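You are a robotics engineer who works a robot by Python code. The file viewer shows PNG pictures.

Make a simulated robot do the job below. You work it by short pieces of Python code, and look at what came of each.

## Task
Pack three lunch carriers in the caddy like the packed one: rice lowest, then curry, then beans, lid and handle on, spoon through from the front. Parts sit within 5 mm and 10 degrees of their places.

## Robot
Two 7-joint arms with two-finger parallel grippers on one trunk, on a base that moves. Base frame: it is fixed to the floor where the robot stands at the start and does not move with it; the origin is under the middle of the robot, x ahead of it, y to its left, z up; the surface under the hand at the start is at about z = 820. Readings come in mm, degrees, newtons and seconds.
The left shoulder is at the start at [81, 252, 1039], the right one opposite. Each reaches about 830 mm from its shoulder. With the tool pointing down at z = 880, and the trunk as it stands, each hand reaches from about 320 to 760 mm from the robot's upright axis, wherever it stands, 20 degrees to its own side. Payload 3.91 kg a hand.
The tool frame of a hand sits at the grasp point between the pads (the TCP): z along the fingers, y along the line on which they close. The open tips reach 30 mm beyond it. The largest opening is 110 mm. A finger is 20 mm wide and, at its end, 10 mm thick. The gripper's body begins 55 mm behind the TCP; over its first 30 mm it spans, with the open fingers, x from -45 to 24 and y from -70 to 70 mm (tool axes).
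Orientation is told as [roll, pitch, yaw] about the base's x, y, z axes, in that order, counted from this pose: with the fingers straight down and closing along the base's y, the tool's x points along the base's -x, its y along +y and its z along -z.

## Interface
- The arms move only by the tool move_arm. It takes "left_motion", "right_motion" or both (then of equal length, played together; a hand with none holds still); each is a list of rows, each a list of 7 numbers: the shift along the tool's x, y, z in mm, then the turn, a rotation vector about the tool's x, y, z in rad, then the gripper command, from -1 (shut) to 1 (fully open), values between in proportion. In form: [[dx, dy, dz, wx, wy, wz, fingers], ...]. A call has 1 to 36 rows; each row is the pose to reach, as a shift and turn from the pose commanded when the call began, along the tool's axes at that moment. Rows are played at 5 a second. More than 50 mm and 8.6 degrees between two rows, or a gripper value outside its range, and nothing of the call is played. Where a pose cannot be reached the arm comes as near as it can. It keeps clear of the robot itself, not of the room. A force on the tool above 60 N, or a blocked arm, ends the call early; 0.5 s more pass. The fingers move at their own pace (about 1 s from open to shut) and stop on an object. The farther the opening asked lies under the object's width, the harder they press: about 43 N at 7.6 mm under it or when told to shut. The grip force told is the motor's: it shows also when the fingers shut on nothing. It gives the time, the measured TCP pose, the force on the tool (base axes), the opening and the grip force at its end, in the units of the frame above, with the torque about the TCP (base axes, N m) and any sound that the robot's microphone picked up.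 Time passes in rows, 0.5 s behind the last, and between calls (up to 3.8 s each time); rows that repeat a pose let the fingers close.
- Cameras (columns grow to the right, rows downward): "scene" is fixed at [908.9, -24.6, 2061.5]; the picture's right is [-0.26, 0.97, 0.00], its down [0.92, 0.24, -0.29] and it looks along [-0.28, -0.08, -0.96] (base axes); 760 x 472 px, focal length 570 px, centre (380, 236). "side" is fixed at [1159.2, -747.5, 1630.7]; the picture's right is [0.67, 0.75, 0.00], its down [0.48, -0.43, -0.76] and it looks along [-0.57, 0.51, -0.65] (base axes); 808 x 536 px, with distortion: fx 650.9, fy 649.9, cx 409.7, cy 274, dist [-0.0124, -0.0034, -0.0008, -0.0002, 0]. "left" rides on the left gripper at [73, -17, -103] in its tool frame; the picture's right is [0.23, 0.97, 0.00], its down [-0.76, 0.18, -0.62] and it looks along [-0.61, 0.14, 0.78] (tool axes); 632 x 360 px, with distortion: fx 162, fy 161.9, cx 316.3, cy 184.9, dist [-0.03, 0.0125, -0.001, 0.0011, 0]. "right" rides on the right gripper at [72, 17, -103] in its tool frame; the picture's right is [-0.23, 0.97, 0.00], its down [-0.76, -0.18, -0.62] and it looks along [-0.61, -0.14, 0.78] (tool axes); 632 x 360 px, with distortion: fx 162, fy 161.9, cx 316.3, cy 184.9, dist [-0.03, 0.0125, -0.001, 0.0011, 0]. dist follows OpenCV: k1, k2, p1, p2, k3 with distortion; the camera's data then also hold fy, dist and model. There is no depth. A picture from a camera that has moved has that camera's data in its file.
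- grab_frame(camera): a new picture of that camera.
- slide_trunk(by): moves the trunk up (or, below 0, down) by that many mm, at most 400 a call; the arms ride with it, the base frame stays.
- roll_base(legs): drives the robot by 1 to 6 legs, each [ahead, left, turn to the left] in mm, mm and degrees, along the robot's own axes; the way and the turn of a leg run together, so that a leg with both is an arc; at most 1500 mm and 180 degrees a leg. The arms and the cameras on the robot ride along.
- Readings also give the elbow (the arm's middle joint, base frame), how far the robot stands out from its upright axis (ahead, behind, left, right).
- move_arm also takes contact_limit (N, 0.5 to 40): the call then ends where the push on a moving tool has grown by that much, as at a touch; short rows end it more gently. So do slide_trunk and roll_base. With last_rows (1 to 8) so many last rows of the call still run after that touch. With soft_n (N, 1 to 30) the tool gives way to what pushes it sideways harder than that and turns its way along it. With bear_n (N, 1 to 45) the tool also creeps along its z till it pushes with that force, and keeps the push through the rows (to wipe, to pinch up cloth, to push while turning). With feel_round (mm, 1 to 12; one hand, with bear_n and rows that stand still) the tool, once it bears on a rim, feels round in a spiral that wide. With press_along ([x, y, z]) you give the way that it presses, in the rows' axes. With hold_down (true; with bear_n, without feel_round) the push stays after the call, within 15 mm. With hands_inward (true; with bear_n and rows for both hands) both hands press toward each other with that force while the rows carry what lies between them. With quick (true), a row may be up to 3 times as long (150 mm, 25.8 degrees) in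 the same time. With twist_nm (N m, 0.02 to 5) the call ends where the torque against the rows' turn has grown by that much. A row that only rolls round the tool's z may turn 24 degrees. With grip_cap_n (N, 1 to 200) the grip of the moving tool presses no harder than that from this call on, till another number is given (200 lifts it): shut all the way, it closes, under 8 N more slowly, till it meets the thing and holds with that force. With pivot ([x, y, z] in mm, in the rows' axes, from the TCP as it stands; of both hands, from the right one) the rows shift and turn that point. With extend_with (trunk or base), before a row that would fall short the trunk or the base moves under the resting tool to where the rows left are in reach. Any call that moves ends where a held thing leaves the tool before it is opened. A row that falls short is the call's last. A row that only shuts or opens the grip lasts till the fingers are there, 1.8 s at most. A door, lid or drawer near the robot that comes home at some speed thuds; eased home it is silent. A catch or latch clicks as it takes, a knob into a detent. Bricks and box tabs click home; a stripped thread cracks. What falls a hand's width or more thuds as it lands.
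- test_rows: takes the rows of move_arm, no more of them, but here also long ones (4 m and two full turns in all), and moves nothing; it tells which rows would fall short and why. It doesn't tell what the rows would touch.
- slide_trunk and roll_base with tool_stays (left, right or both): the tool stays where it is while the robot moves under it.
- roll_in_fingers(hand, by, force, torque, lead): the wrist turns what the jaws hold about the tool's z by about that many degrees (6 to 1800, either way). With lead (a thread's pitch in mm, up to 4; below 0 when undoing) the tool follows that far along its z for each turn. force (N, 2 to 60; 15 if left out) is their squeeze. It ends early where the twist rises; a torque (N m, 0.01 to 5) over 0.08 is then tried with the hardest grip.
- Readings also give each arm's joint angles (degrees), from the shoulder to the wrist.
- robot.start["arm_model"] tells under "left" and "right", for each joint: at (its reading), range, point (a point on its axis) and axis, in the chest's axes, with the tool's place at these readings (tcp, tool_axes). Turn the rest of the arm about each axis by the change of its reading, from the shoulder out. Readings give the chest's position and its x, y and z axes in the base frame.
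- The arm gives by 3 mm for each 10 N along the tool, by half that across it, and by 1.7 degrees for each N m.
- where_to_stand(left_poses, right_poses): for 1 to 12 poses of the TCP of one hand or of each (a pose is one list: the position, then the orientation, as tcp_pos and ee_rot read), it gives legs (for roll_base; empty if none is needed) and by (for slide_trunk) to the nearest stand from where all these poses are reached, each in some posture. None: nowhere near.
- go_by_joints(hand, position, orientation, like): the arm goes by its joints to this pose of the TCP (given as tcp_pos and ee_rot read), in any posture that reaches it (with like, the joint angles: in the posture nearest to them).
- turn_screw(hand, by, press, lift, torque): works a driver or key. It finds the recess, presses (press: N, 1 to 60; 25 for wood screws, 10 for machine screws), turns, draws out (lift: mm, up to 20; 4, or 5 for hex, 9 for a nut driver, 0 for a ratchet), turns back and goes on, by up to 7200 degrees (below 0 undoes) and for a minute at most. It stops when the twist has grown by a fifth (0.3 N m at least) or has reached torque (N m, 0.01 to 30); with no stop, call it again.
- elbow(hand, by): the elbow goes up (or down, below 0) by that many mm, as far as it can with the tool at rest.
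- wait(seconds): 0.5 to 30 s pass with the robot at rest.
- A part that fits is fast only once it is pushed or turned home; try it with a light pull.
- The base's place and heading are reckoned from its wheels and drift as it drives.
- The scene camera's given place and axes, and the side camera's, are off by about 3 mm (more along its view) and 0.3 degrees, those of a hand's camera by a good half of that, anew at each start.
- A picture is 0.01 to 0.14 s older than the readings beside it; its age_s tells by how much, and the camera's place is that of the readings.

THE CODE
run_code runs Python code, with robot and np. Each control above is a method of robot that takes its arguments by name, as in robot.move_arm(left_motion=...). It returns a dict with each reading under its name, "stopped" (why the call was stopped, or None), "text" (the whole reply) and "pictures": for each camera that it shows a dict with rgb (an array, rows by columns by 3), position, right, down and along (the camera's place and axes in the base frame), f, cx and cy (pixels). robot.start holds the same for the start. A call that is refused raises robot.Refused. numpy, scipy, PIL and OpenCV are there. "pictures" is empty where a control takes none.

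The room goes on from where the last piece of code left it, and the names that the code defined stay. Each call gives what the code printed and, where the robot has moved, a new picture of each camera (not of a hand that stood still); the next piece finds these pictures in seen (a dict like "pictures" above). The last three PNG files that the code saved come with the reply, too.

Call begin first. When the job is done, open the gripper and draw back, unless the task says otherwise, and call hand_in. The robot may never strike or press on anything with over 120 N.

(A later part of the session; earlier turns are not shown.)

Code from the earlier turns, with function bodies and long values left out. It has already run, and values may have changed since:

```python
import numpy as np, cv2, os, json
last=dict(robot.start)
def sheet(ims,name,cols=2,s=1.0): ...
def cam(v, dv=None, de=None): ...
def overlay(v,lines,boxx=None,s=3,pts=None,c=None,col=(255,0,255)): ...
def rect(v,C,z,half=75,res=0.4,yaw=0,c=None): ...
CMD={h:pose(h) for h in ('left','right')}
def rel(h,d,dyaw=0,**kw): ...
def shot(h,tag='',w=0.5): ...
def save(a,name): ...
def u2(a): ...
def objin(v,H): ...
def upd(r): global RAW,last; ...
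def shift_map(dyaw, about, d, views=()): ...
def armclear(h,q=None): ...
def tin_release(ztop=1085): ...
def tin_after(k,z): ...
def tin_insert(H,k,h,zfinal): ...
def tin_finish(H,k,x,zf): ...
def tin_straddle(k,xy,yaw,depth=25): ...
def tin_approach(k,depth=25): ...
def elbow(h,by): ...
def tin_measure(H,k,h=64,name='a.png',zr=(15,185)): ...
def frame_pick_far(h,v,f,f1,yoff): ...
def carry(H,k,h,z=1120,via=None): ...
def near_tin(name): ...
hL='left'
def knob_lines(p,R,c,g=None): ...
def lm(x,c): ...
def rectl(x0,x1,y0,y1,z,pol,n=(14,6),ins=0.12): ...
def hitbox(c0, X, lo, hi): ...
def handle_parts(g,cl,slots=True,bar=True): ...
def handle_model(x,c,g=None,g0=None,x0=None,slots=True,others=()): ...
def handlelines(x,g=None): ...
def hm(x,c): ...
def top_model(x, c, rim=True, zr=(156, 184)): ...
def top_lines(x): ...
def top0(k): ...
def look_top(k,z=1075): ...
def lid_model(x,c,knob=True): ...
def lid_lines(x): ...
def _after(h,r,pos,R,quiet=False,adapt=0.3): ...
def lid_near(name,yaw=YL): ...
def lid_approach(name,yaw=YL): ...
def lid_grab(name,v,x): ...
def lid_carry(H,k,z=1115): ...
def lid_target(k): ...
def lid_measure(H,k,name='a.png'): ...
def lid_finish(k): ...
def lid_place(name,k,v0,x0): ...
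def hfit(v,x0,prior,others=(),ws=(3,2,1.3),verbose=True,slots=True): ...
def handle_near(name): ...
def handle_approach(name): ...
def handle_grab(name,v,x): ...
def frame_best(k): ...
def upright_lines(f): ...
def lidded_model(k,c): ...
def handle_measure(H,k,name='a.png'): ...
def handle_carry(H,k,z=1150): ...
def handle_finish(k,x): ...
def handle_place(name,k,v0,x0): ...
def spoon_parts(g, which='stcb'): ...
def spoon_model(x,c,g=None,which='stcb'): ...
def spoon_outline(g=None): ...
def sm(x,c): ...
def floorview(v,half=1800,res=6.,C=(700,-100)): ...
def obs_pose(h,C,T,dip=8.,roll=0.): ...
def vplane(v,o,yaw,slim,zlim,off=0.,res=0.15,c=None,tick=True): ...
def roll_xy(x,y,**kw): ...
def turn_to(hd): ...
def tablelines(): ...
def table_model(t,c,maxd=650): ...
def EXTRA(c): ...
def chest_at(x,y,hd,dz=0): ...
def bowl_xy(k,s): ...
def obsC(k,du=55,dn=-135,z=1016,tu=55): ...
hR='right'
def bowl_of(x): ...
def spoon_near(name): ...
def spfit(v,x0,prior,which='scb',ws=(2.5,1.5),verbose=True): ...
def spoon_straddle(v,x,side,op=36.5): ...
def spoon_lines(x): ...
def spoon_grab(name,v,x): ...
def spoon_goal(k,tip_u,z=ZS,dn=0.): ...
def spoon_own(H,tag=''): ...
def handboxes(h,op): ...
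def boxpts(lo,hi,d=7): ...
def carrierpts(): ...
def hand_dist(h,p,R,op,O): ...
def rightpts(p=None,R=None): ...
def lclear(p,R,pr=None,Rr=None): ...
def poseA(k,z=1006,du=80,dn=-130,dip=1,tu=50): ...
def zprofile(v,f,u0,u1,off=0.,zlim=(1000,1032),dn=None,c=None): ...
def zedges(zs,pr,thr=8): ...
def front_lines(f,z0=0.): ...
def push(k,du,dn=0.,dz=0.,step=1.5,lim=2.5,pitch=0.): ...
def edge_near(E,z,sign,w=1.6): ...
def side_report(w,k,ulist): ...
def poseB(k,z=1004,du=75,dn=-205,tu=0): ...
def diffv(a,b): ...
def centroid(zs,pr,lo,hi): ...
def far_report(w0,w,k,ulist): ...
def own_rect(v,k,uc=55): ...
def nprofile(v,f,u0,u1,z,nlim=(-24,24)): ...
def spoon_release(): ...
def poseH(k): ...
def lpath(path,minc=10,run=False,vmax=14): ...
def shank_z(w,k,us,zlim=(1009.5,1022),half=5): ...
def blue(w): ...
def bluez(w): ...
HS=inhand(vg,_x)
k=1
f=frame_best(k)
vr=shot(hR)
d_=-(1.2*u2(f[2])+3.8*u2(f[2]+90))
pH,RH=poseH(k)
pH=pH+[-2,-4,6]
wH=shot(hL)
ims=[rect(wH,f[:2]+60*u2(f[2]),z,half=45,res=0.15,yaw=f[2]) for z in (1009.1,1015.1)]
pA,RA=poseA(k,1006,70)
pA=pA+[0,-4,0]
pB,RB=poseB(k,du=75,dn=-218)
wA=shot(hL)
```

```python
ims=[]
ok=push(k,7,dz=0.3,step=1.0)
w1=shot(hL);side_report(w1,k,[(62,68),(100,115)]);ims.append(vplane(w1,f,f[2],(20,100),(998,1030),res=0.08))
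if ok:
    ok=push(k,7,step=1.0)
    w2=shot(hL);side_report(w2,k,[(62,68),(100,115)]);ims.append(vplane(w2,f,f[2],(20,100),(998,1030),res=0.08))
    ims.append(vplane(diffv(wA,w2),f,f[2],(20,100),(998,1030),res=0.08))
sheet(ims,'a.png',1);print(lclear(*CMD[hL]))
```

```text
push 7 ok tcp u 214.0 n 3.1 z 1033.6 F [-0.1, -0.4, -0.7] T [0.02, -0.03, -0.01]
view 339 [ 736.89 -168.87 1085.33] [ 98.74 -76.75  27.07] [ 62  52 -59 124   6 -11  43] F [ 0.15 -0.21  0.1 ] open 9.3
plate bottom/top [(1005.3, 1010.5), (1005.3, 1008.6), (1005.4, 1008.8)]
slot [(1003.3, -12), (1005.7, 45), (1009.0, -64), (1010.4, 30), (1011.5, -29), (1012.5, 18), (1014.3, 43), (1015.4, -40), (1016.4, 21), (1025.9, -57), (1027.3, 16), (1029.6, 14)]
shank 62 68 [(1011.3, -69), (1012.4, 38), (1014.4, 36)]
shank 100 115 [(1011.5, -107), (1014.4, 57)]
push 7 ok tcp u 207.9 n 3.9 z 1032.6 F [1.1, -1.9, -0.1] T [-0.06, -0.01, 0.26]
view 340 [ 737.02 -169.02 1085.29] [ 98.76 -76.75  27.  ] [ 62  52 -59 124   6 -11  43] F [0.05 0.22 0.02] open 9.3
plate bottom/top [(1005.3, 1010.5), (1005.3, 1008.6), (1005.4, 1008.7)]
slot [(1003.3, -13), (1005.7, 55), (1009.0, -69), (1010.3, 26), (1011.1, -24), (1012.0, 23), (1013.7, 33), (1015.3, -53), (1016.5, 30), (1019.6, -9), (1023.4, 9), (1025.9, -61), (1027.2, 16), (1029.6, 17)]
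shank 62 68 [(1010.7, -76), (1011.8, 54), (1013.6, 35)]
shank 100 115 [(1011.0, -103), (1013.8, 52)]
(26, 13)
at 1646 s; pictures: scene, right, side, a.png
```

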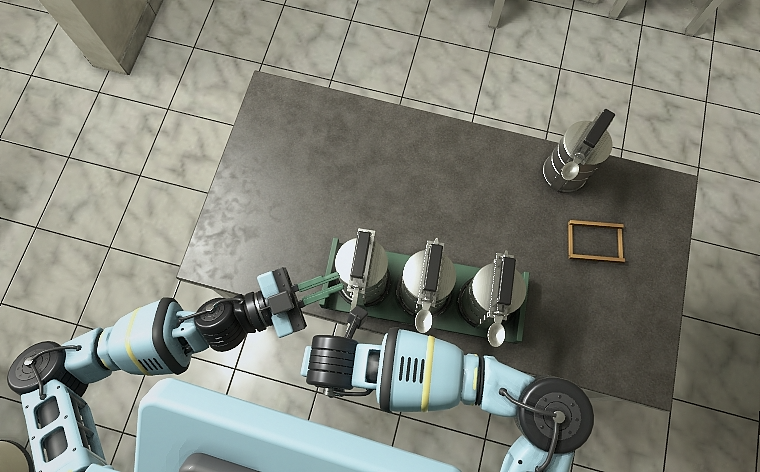

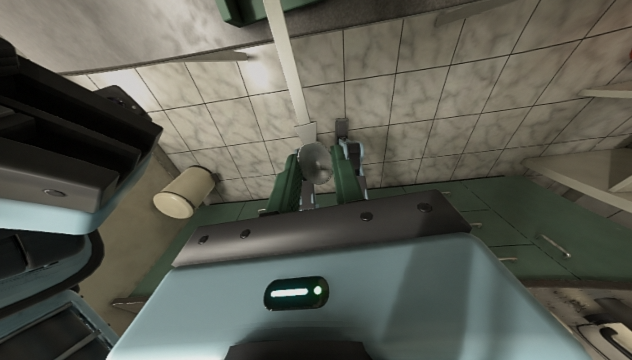

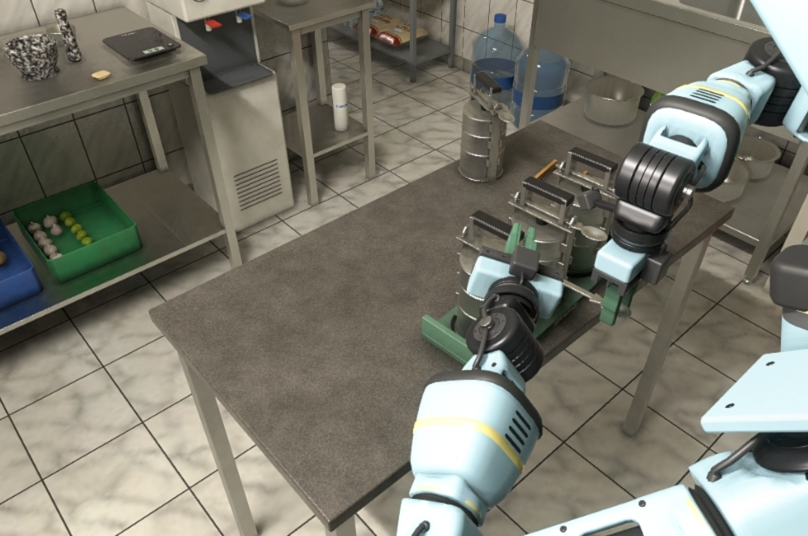

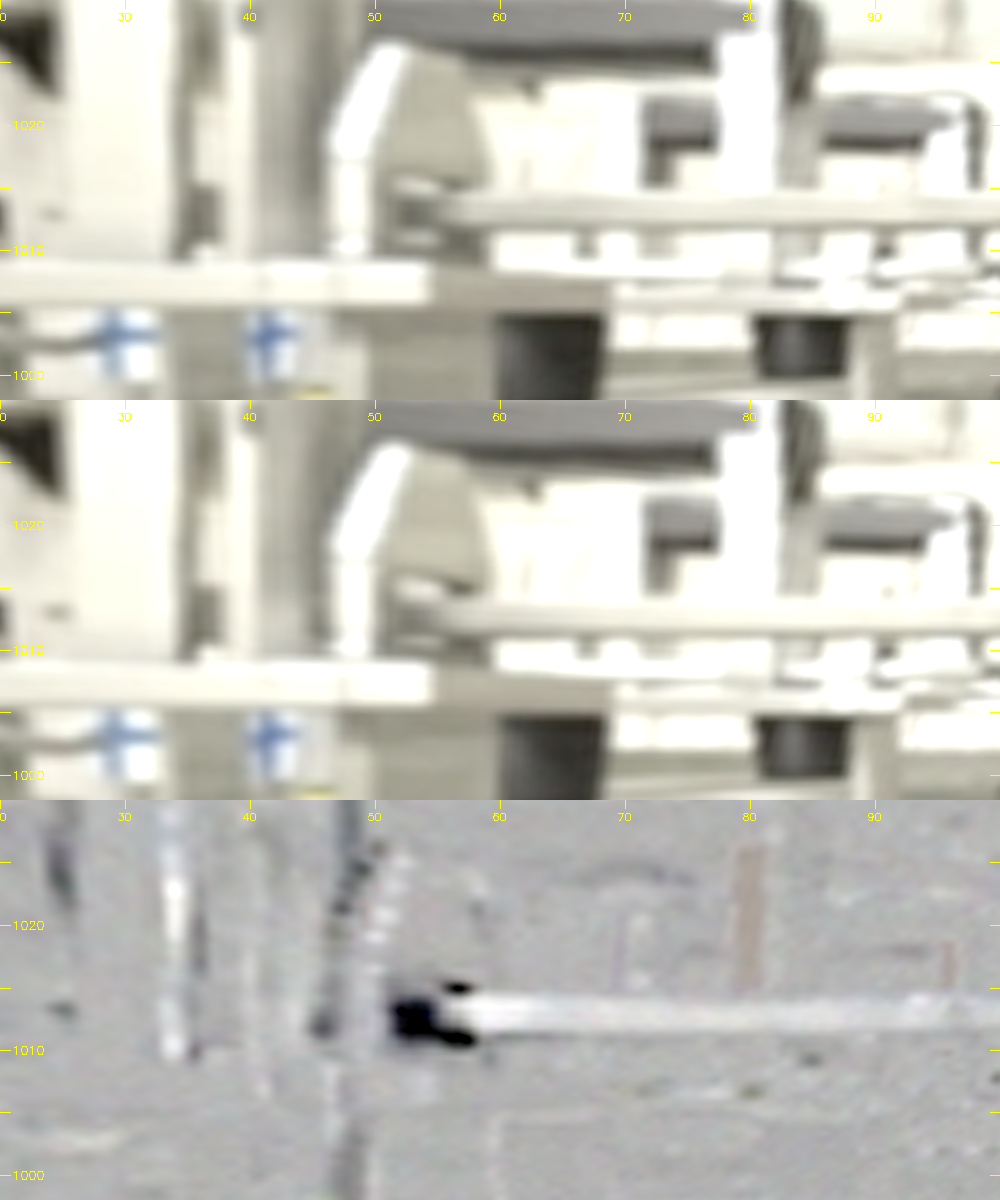

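```python
def wrench(n=3):
    T=[];F=[]
    for i in range(n):
        r=upd(robot.wait(seconds=0.5));T.append(r['right_ft_torque']);F.append(r['right_mean force'])
    print('F',np.mean(F,0),'T',np.round(np.mean(T,0),3).tolist())
wrench(2)
rel(hR,np.r_[-1.8*u2(f[2]+90),0],step=1,quiet=True,check=False)
P=np.array(last['right_tcp_pos']);print((P[:2]-f[:2])@u2(f[2]),(P[:2]-f[:2])@u2(f[2]+90),P[2]);wrench()
w3=shot(hL);side_report(w3,k,[(62,68),(100,115)])
sheet([vplane(w3,f,f[2],(20,100),(998,1030),res=0.08),vplane(diffv(wA,w3),f,f[2],(20,100),(998,1030),res=0.08)],'a.png',1)
```

```text
F [ 0.85 -1.47  0.04] T [-0.045, -0.005, 0.195]
207.15217162305908 0.5026488843803492 1034.7
F [-0.13  0.04 -0.27] T [-0.007, -0.007, 0.01]
view 341 [ 736.89 -168.88 1085.33] [ 98.74 -76.75  27.07] [ 62  52 -59 124   6 -11  43] F [-0.44  0.02  0.14] open 9.3
plate bottom/top [(1005.4, 1010.5), (1005.3, 1008.6), (1005.4, 1008.8)]
slot [(1003.3, -10), (1005.7, 51), (1009.0, -59), (1010.5, 44), (1011.8, -47), (1013.0, 50), (1015.5, -43), (1018.0, 11), (1021.3, -9), (1025.9, -51), (1027.2, 17), (1029.6, 14)]
shank 62 68 [(1011.9, -77), (1013.0, 44), (1014.9, 42)]
shank 100 115 [(1012.1, -121), (1013.2, 56), (1015.2, 56)]
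at 1650 s; pictures: scene, side, a.png
```

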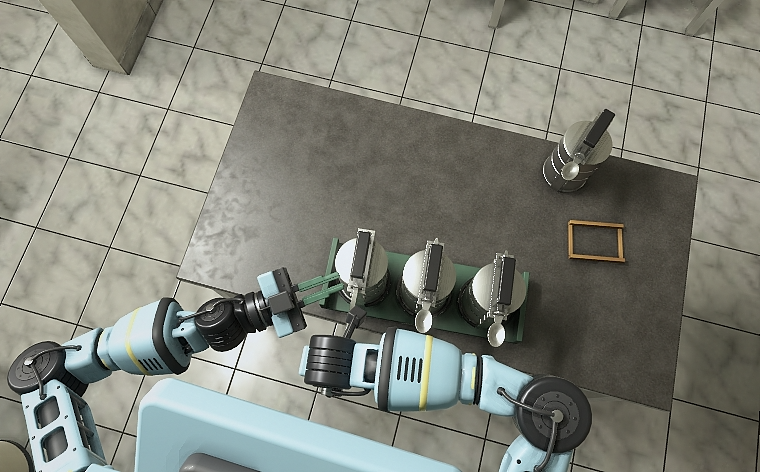

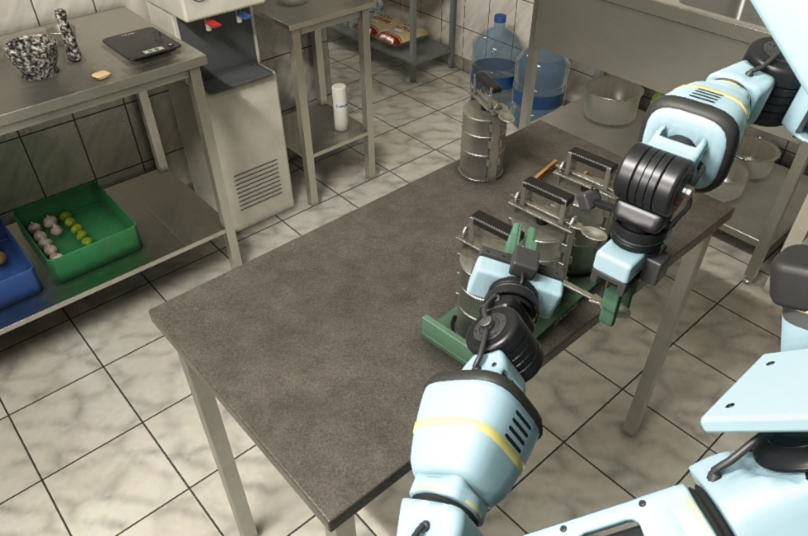

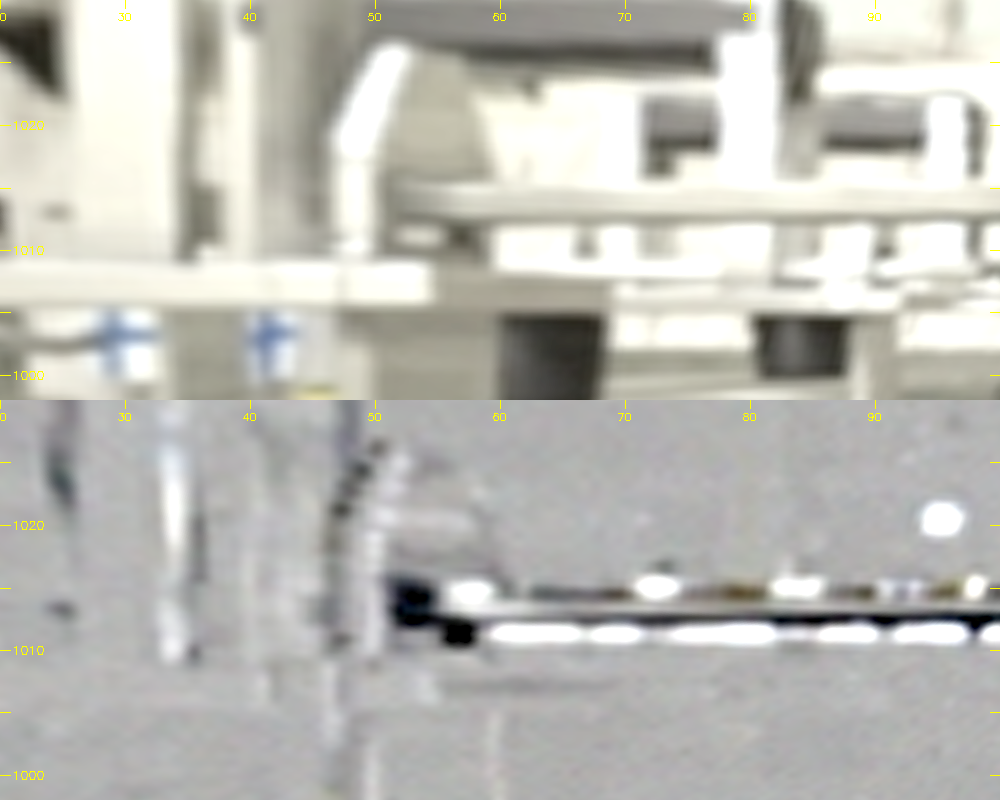

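```python
lpath([(CMD[hL][0]+[6,-25,2],RA),(pB+[5,0,3],RB),(pB,RB)],run=True)
wB0=shot(hL);far_report(wB0,wB0,k,[])
def spush(k,du,**kw):
    ok=push(k,du,**kw);T=last['right_ft_torque'];return ok and abs(T[2])<0.1 and abs(T[1])<0.12
ok=spush(k,15,dz=-0.1) and spush(k,15) and spush(k,15)
wB=shot(hL);far_report(wB0,wB,k,[(5,15),(15,25)]);side_report(wB,k,[(65,75),(100,115)])
vr=shot(hR)
sheet([vplane(wB,f,f[2],(-80,130),(995,1035),res=0.16),vplane(diffv(wB0,wB),f,f[2],(-80,130),(995,1035),res=0.16)],'a.png',1);print(ok,lclear(*CMD[hL]))
sheet(own_rect(vr,k,uc=75),'b.png',2)
```

```text
clear [[29, 14], [53, 34], [90, 77]]
view 342 [ 748.76 -251.95 1082.91] [ 96.01 -76.68  30.12] [ 54  66 -51 126   8   1  45] F [-0.36 -0.32 -0.17] open 9.3
plate middle 1005.90 -> slot middle 1012.15 shank []
push 15 ok tcp u 192.8 n 0.9 z 1033.3 F [0.2, 0.6, -0.2] T [-0.01, -0.01, 0.0]
push 15 ok tcp u 177.2 n 0.1 z 1033.4 F [0.4, 0.9, -1.3] T [-0.01, -0.01, 0.01]
push 15 ok tcp u 162.8 n 0.8 z 1033.4 F [0.0, 1.1, -0.6] T [0.01, 0.01, 0.03]
view 343 [ 748.67 -251.95 1082.95] [ 95.99 -76.67  30.14] [ 54  66 -51 126   8   1  45] F [0.09 0.28 0.35] open 9.3
plate middle 1006.06 -> slot middle 1012.31 shank [(10.0, 1010.88, 53), (20.0, 1011.53, 39)]
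plate bottom/top [(1005.2, 1007.8), (1005.0, 1008.4), (1005.4, 1008.2)]
slot [(1005.1, 81), (1008.6, -95), (1010.9, 57), (1012.7, 25), (1015.2, -38), (1016.9, 11), (1022.6, 8), (1025.1, 25), (1027.5, -81)]
shank 65 75 [(1009.9, -24), (1011.4, 40), (1013.4, -15)]
shank 100 115 [(1010.4, -29), (1011.5, 53)]
view 344 [ 821.18 -113.36 1033.18] [-0.02  0.43  5.18] [116  10 -94 101 -84  86  85] F [ 0.34 -0.16 -0.25] open 28.3
True (90, 63)
at 1663 s; pictures: scene, right, left, side, a.png, b.png
```

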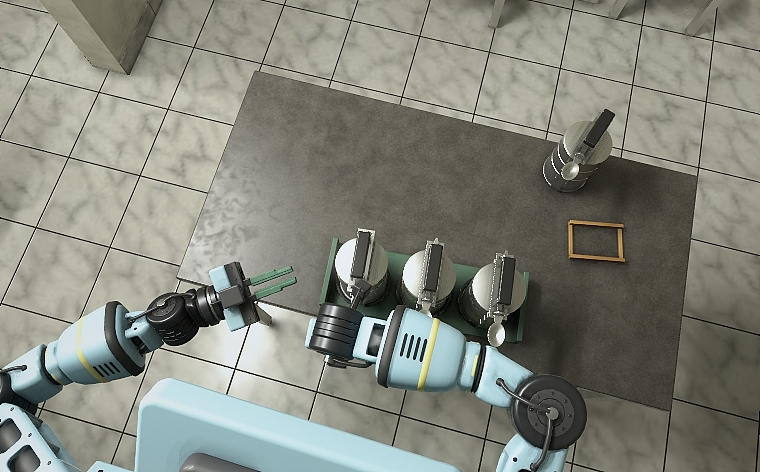

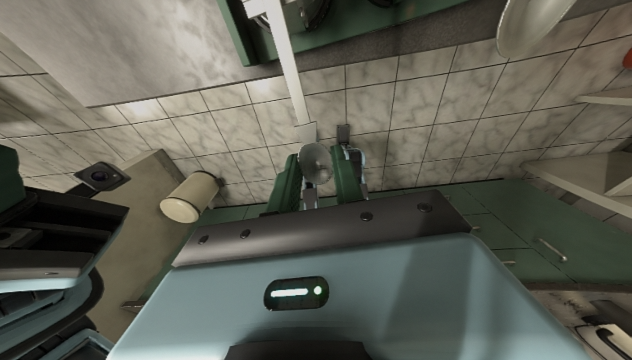

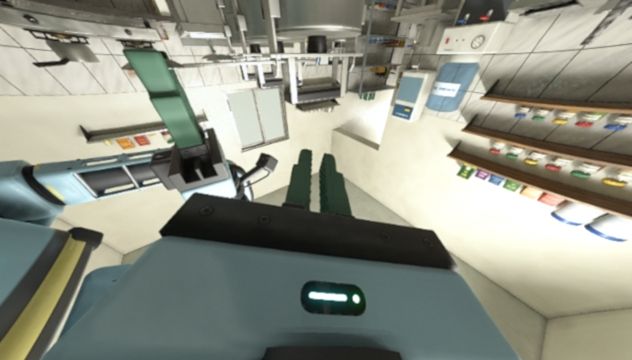

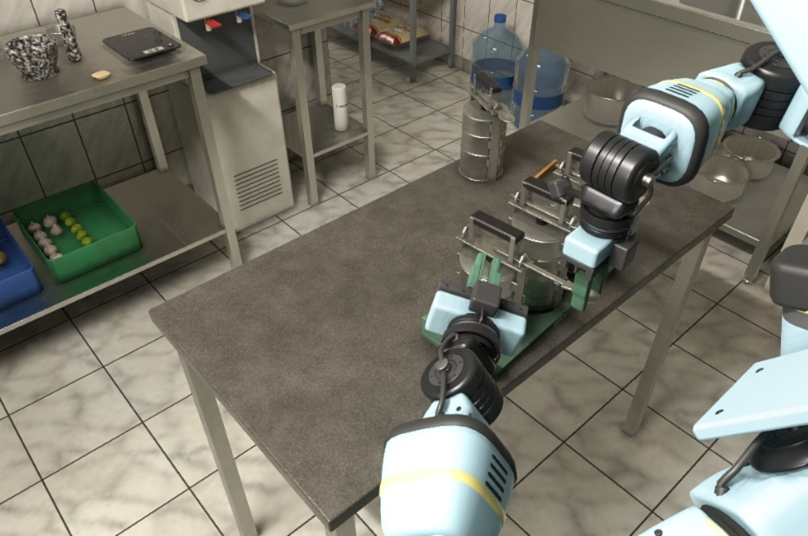

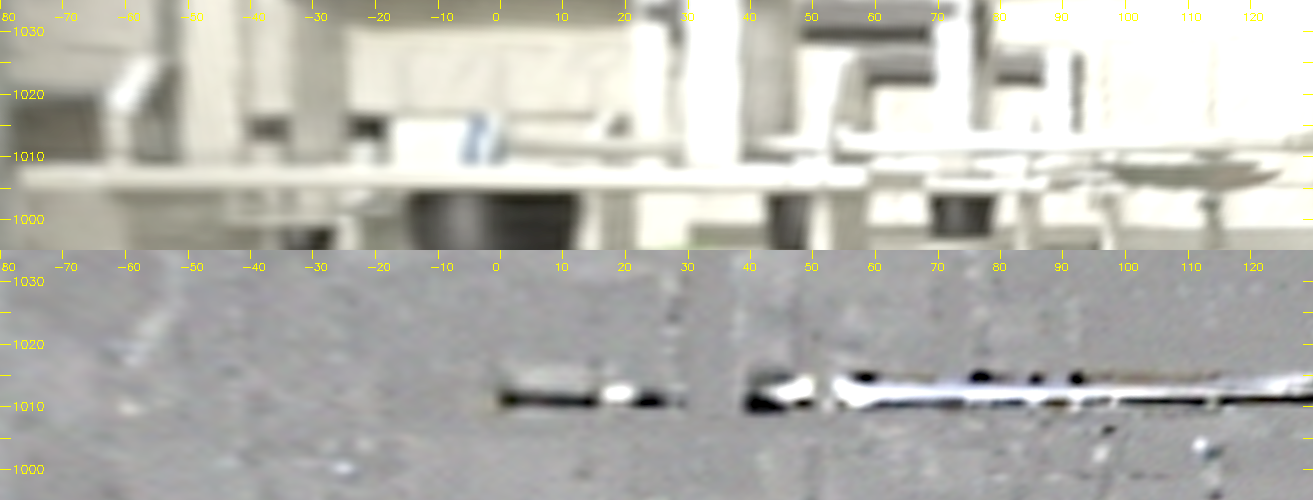

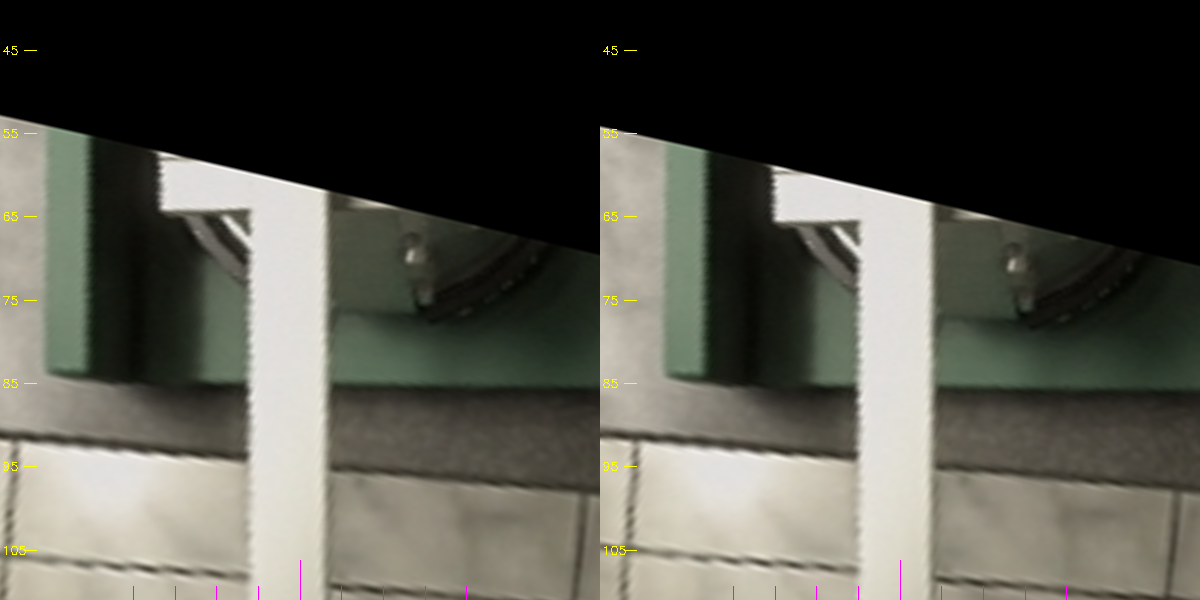

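```python
ok=spush(k,18,dz=0.4)
wB=shot(hL);far_report(wB0,wB,k,[(-15,-8),(3,13)]);side_report(wB,k,[(65,75),(100,115)])
def bluez(w,u0=-5,u1=-1,w0=None):
    zs,pa=zprofile(blue(w0 or wB0),f,u0,u1,zlim=(1006,1020));zs,pb=zprofile(blue(w),f,u0,u1,zlim=(1006,1020));d_=np.clip((pa-pb),0,None);d_[d_<0.25*d_.max()]=0;return round((d_*zs).sum()/d_.sum(),2)
print(bluez(wB))
for u0,u1 in [(-72,-65),(-50,-42),(-12,10),(42,48)]: print(u0,u1,zedges(*zprofile(wB0,f,u0,u1,off=-16.5,zlim=(1001,1012))))
vr=shot(hR)
sheet([vplane(wB,f,f[2],(-80,130),(995,1035),res=0.16),vplane(diffv(wB0,wB),f,f[2],(-80,130),(995,1035),res=0.16)],'a.png',1);print(ok,lclear(*CMD[hL]))
sheet(own_rect(vr,k,uc=70),'b.png',2)
```

```text
push 18 ok tcp u 145.9 n -1.1 z 1034.7 F [0.3, -0.5, 0.6] T [0.0, 0.01, 0.02]
view 345 [ 748.76 -251.95 1082.95] [ 95.99 -76.67  30.14] [ 54  66 -51 126   8   1  45] F [-0.29  0.05  0.16] open 9.3
plate middle 1005.95 -> slot middle 1012.20 shank [(-11.5, 1012.32, 82), (8.0, 1011.98, 42)]
plate bottom/top [(1005.2, 1007.8), (1005.0, 1008.2), (1005.4, 1008.2)]
slot [(1005.1, 79), (1008.5, -89), (1010.3, 31), (1012.4, 38), (1014.9, -48), (1017.0, 13), (1025.1, 26), (1027.5, -79)]
shank 65 75 [(1010.7, -23), (1012.5, 40)]
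shank 100 115 [(1009.9, 25), (1011.5, -47), (1012.9, 41)]
1012.69
-72 -65 [(1004.6, -9)]
-50 -42 [(1002.0, -8), (1004.9, 35), (1008.3, -38), (1010.8, 14)]
-12 10 [(1005.2, 67), (1008.3, -20), (1011.5, -8)]
42 48 [(1003.9, -32), (1005.2, 44), (1008.2, -32)]
view 346 [ 803.73 -116.08 1034.65] [-0.06  0.45  5.2 ] [116   9 -94  97 -84  86  82] F [-0.12 -0.21 -0.4 ] open 28.3
True (90, 48)
at 1667 s; pictures: scene, right, side, a.png, b.png
```

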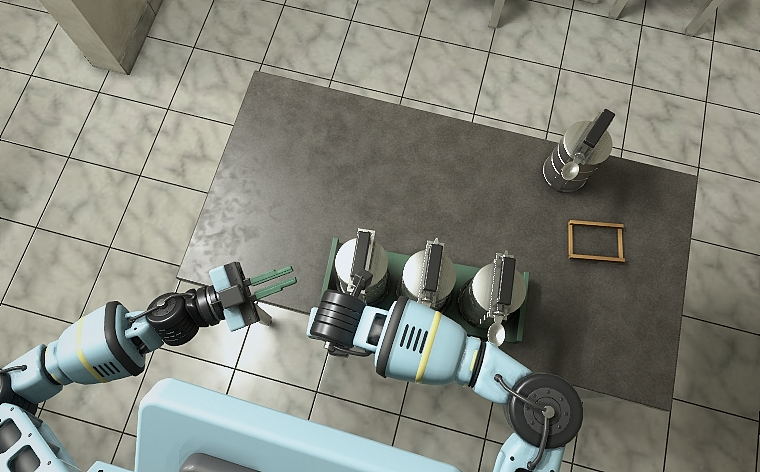

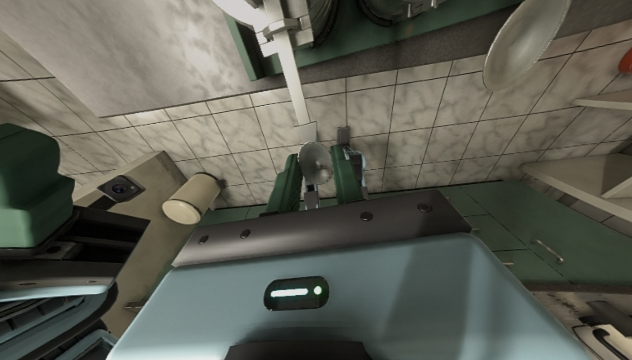

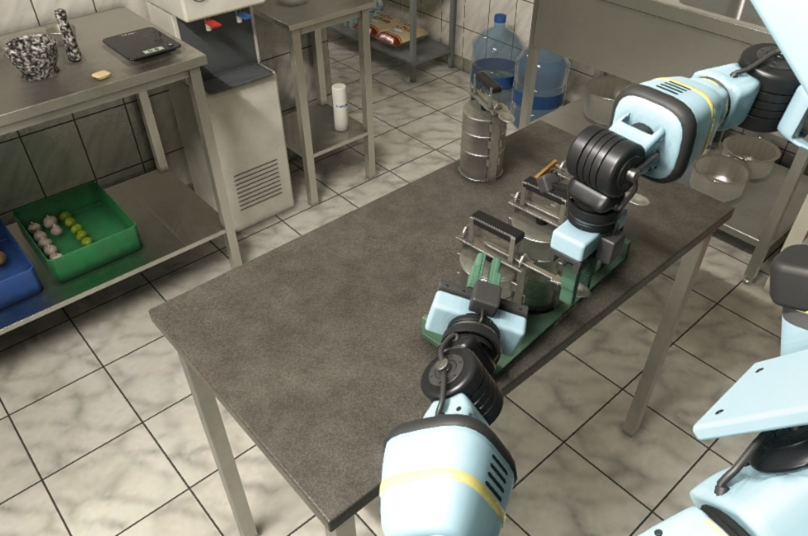

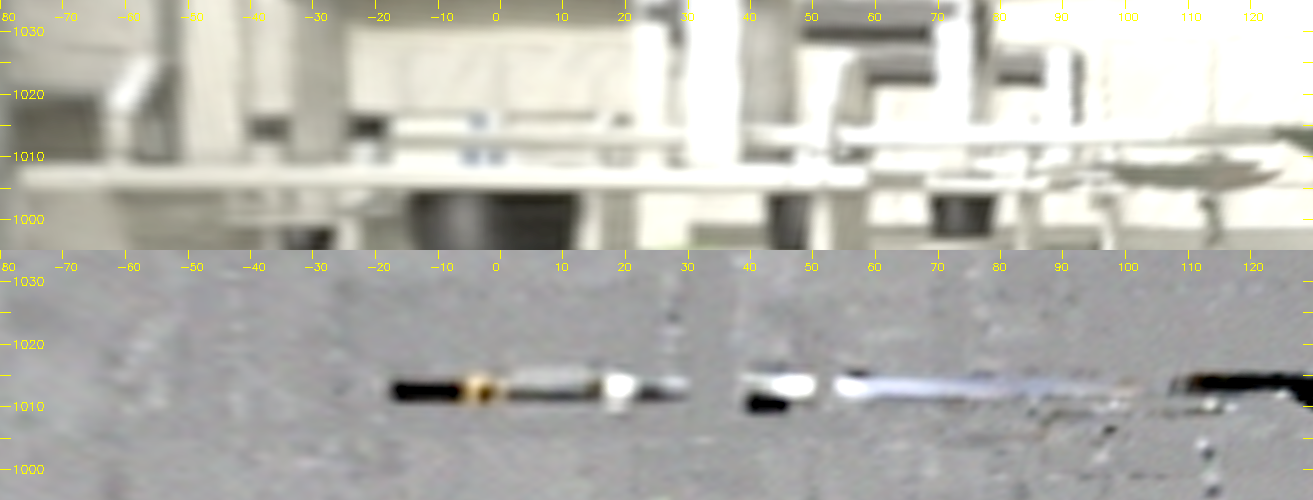

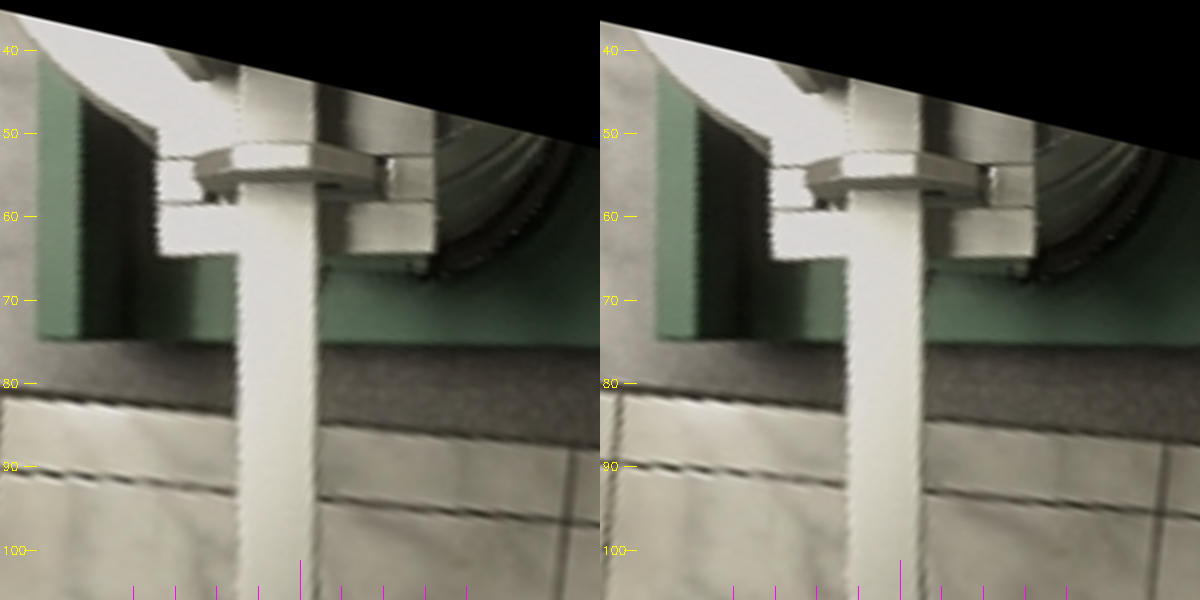

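```python
ok=spush(k,29,dz=0.3,dn=0.1)
wB=shot(hL);far_report(wB0,wB,k,[(-16,-8),(-23,-19)]);print(bluez(wB))
vr=shot(hR)
sheet([vplane(wB,f,f[2],(-80,130),(995,1035),res=0.16),vplane(diffv(wB0,wB),f,f[2],(-80,130),(995,1035),res=0.16)],'a.png',1);print(ok,lclear(*CMD[hL]))
sheet(own_rect(vr,k,uc=50),'b.png',2)
```

```text
push 29 ok tcp u 115.5 n 1.5 z 1034.7 F [0.0, -0.2, -0.4] T [-0.02, -0.02, 0.04]
view 347 [ 748.67 -251.95 1082.95] [ 95.99 -76.67  30.14] [ 54  66 -51 126   8   1  45] F [-0.04 -0.23  0.16] open 9.3
plate middle 1005.89 -> slot middle 1012.14 shank [(-12.0, 1012.24, 70), (-21.0, 1013.6, 94)]
1012.73
view 348 [ 774.06 -117.32 1034.44] [-0.01  0.52  5.12] [116   8 -94  90 -84  87  76] F [-0.66  0.1  -0.36] open 28.3
True (90, 31)
at 1672 s; pictures: scene, right, side, a.png, b.png
```

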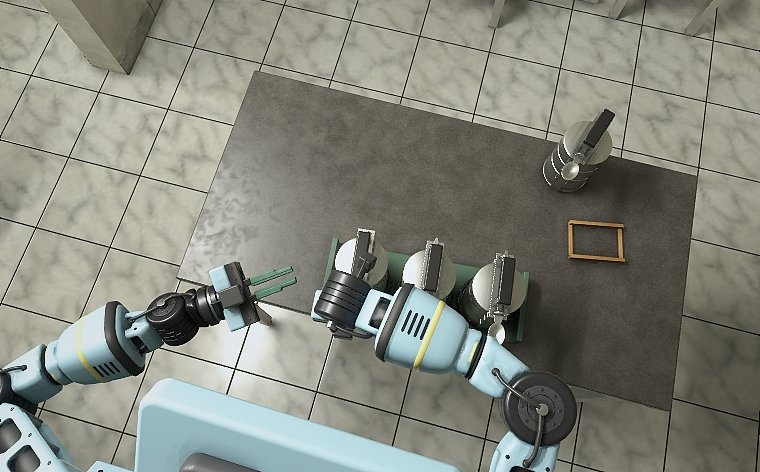

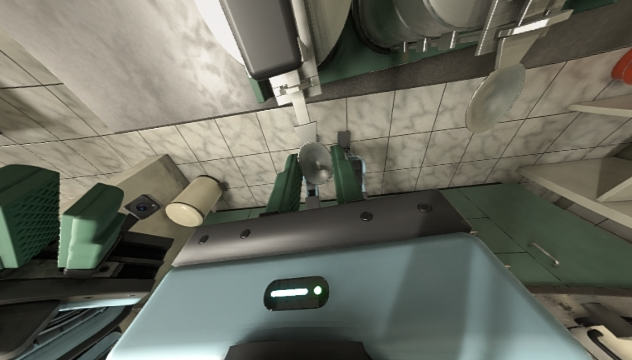

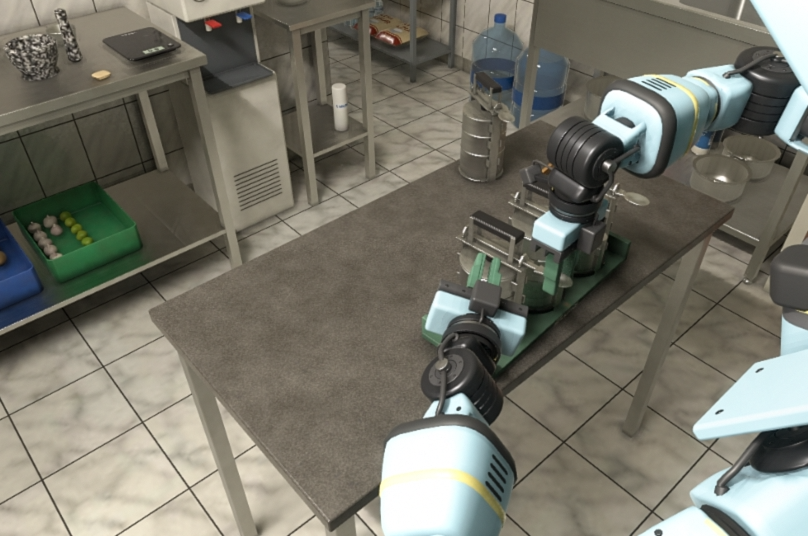

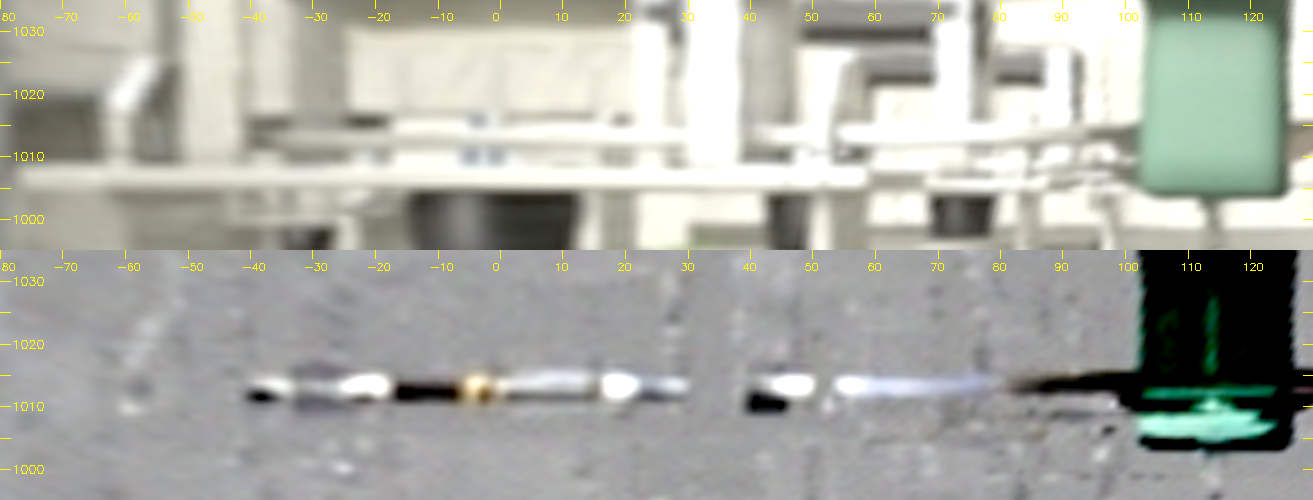

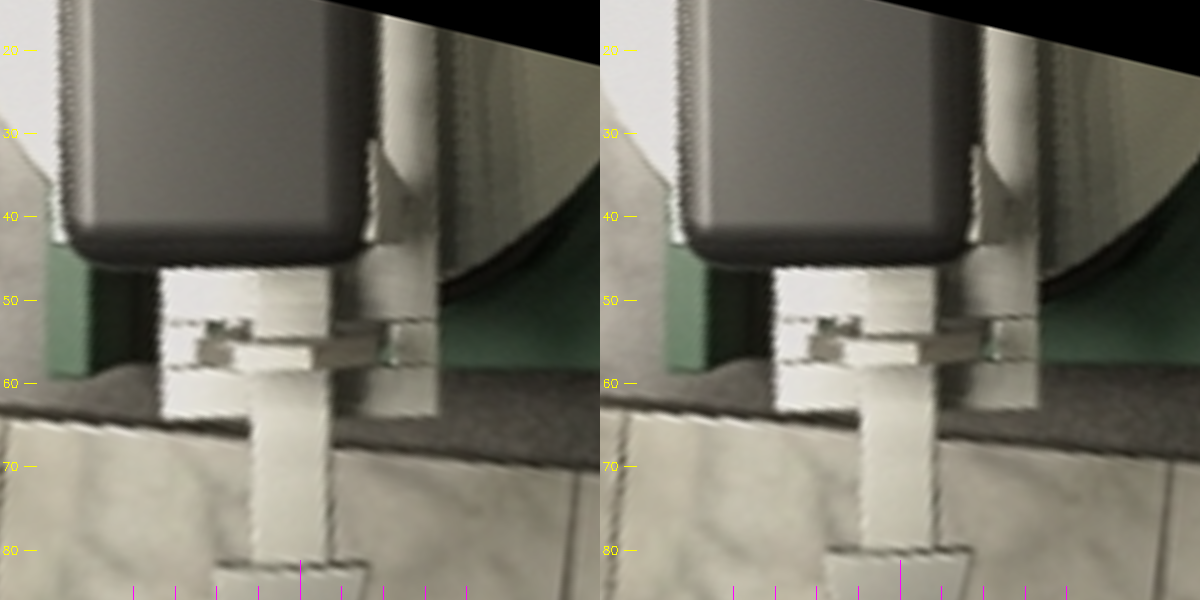

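```python
wB1=wB
ok=spush(k,8,dz=0.2,dn=-0.5,step=0.8)
wB=shot(hL);print(bluez(wB));dv=[vplane(diffv(wB1,wB),f,f[2],(-80,130),(995,1065),res=0.2)]
if ok:
    ok=spush(k,9,step=1.0)
    wB=shot(hL);print(bluez(wB))
vr=shot(hR)
sheet([vplane(wB,f,f[2],(-80,130),(995,1065),res=0.2)]+dv+[vplane(diffv(wB1,wB),f,f[2],(-80,130),(995,1065),res=0.2)],'a.png',1);print(ok,lclear(*CMD[hL]))
sheet(own_rect(vr,k,uc=60),'b.png',2)
```

```text
push 8 ok tcp u 108.2 n -1.1 z 1035.3 F [0.9, 0.1, 0.0] T [0.01, -0.01, -0.04]
view 349 [ 748.68 -251.93 1082.95] [ 95.99 -76.67  30.14] [ 54  66 -51 126   8   1  45] F [0.09 0.1  0.13] open 9.3
1013.31
push 9 ok tcp u 97.7 n 0.4 z 1033.9 F [0.0, 0.4, -0.5] T [-0.01, -0.01, -0.01]
view 350 [ 748.72 -251.95 1082.91] [ 96.   -76.68  30.13] [ 54  66 -51 126   8   1  45] F [0.04 0.26 0.  ] open 9.3
1012.1
view 351 [ 756.27 -119.03 1033.76] [0.04 0.51 5.16] [115   7 -94  86 -84  87  73] F [-0.18 -0.16 -0.35] open 28.3
True (90, 29)
at 1678 s; pictures: scene, right, side, a.png, b.png
```

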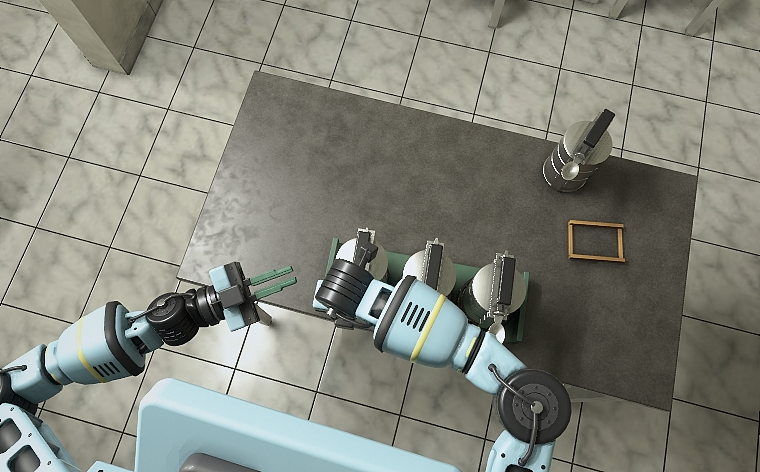

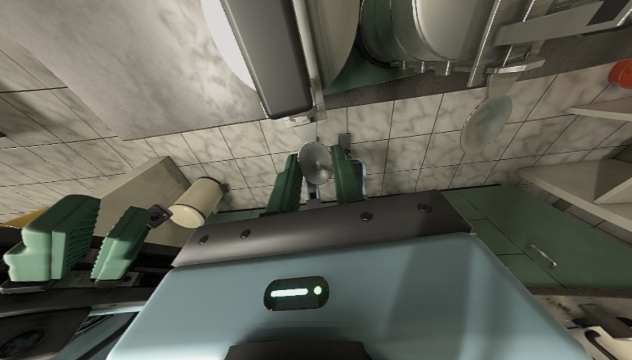

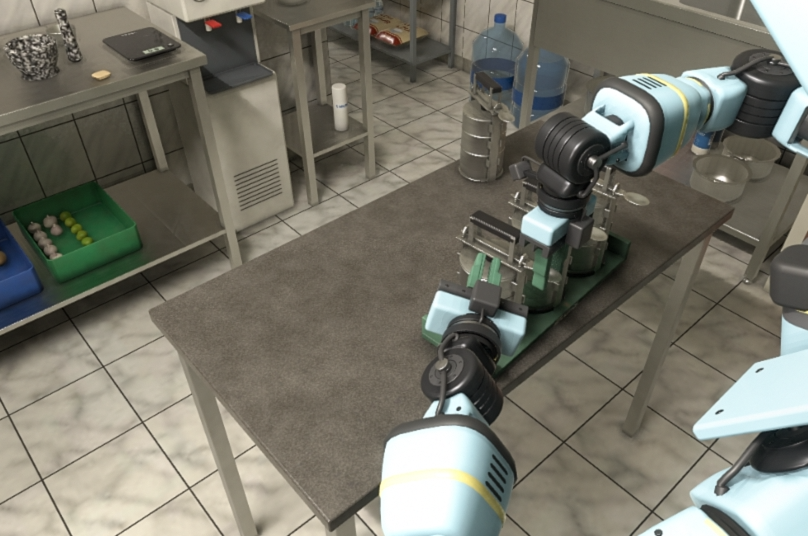

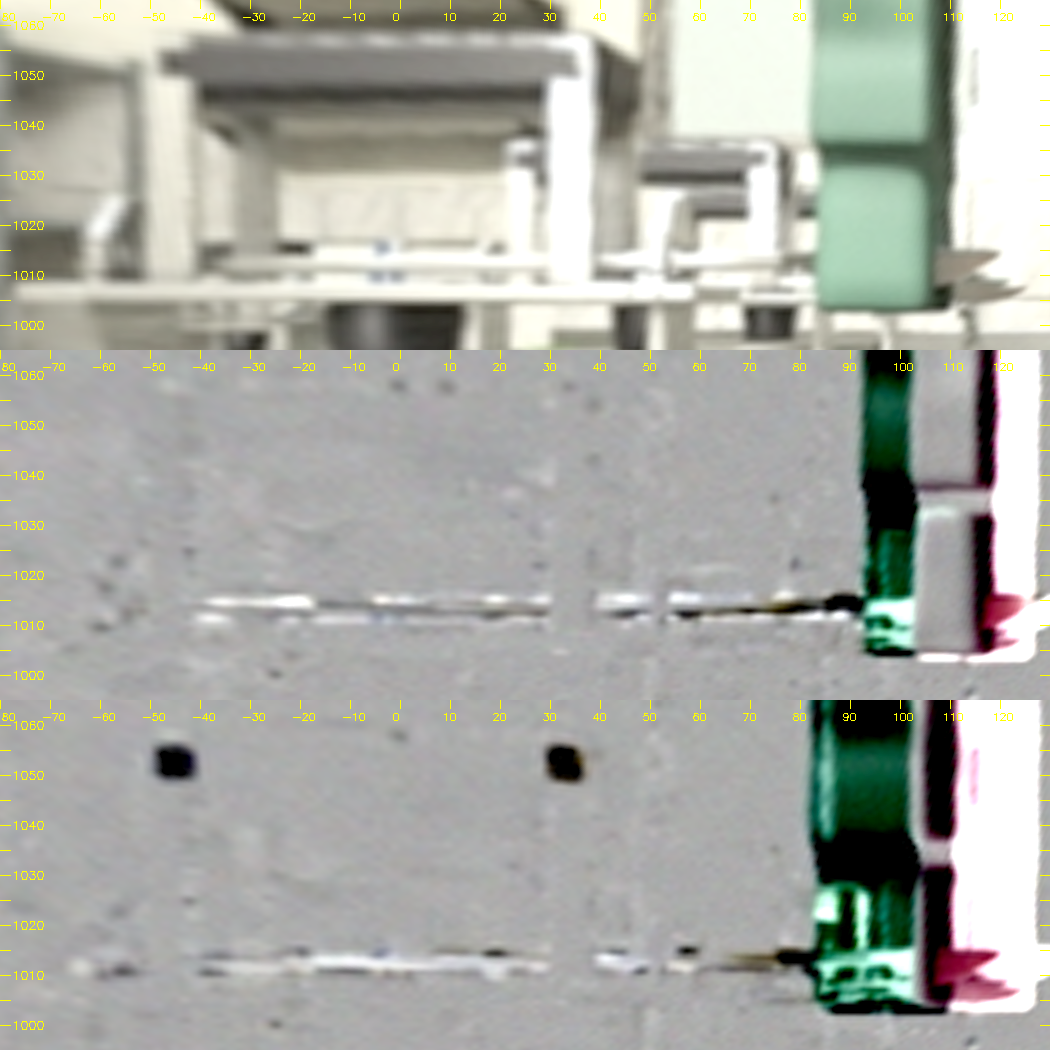

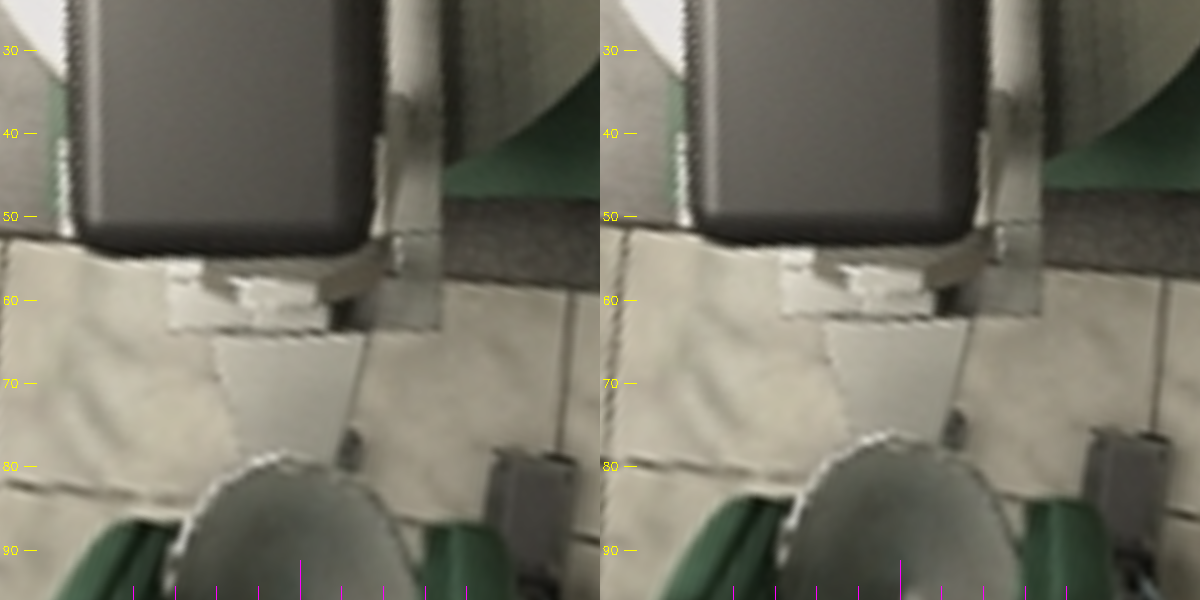

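```python
ok=spush(k,4.8,step=0.8)
wB=shot(hL);print(bluez(wB))
vr=shot(hR)
sheet([vplane(wB,f,f[2],(-80,130),(995,1065),res=0.2),vplane(diffv(wB1,wB),f,f[2],(-80,130),(995,1065),res=0.2)],'a.png',1);print(ok,lclear(*CMD[hL]))
sheet(own_rect(vr,k,uc=60),'b.png',2)
```

```text
push 4.8 ok tcp u 93.5 n 0.3 z 1033.9 F [0.6, 0.8, 0.4] T [-0.01, -0.02, 0.0]
view 352 [ 748.68 -251.95 1082.95] [ 96.   -76.67  30.13] [ 54  66 -51 126   8   1  45] F [-0.01  0.22 -0.4 ] open 9.3
1012.38
view 353 [ 751.44 -120.29 1033.43] [0.04 0.56 5.19] [115   6 -94  84 -84  87  72] F [-0.08  0.05 -0.77] open 28.3
True (90, 29)
at 1681 s; pictures: scene, right, side, a.png, b.png
```

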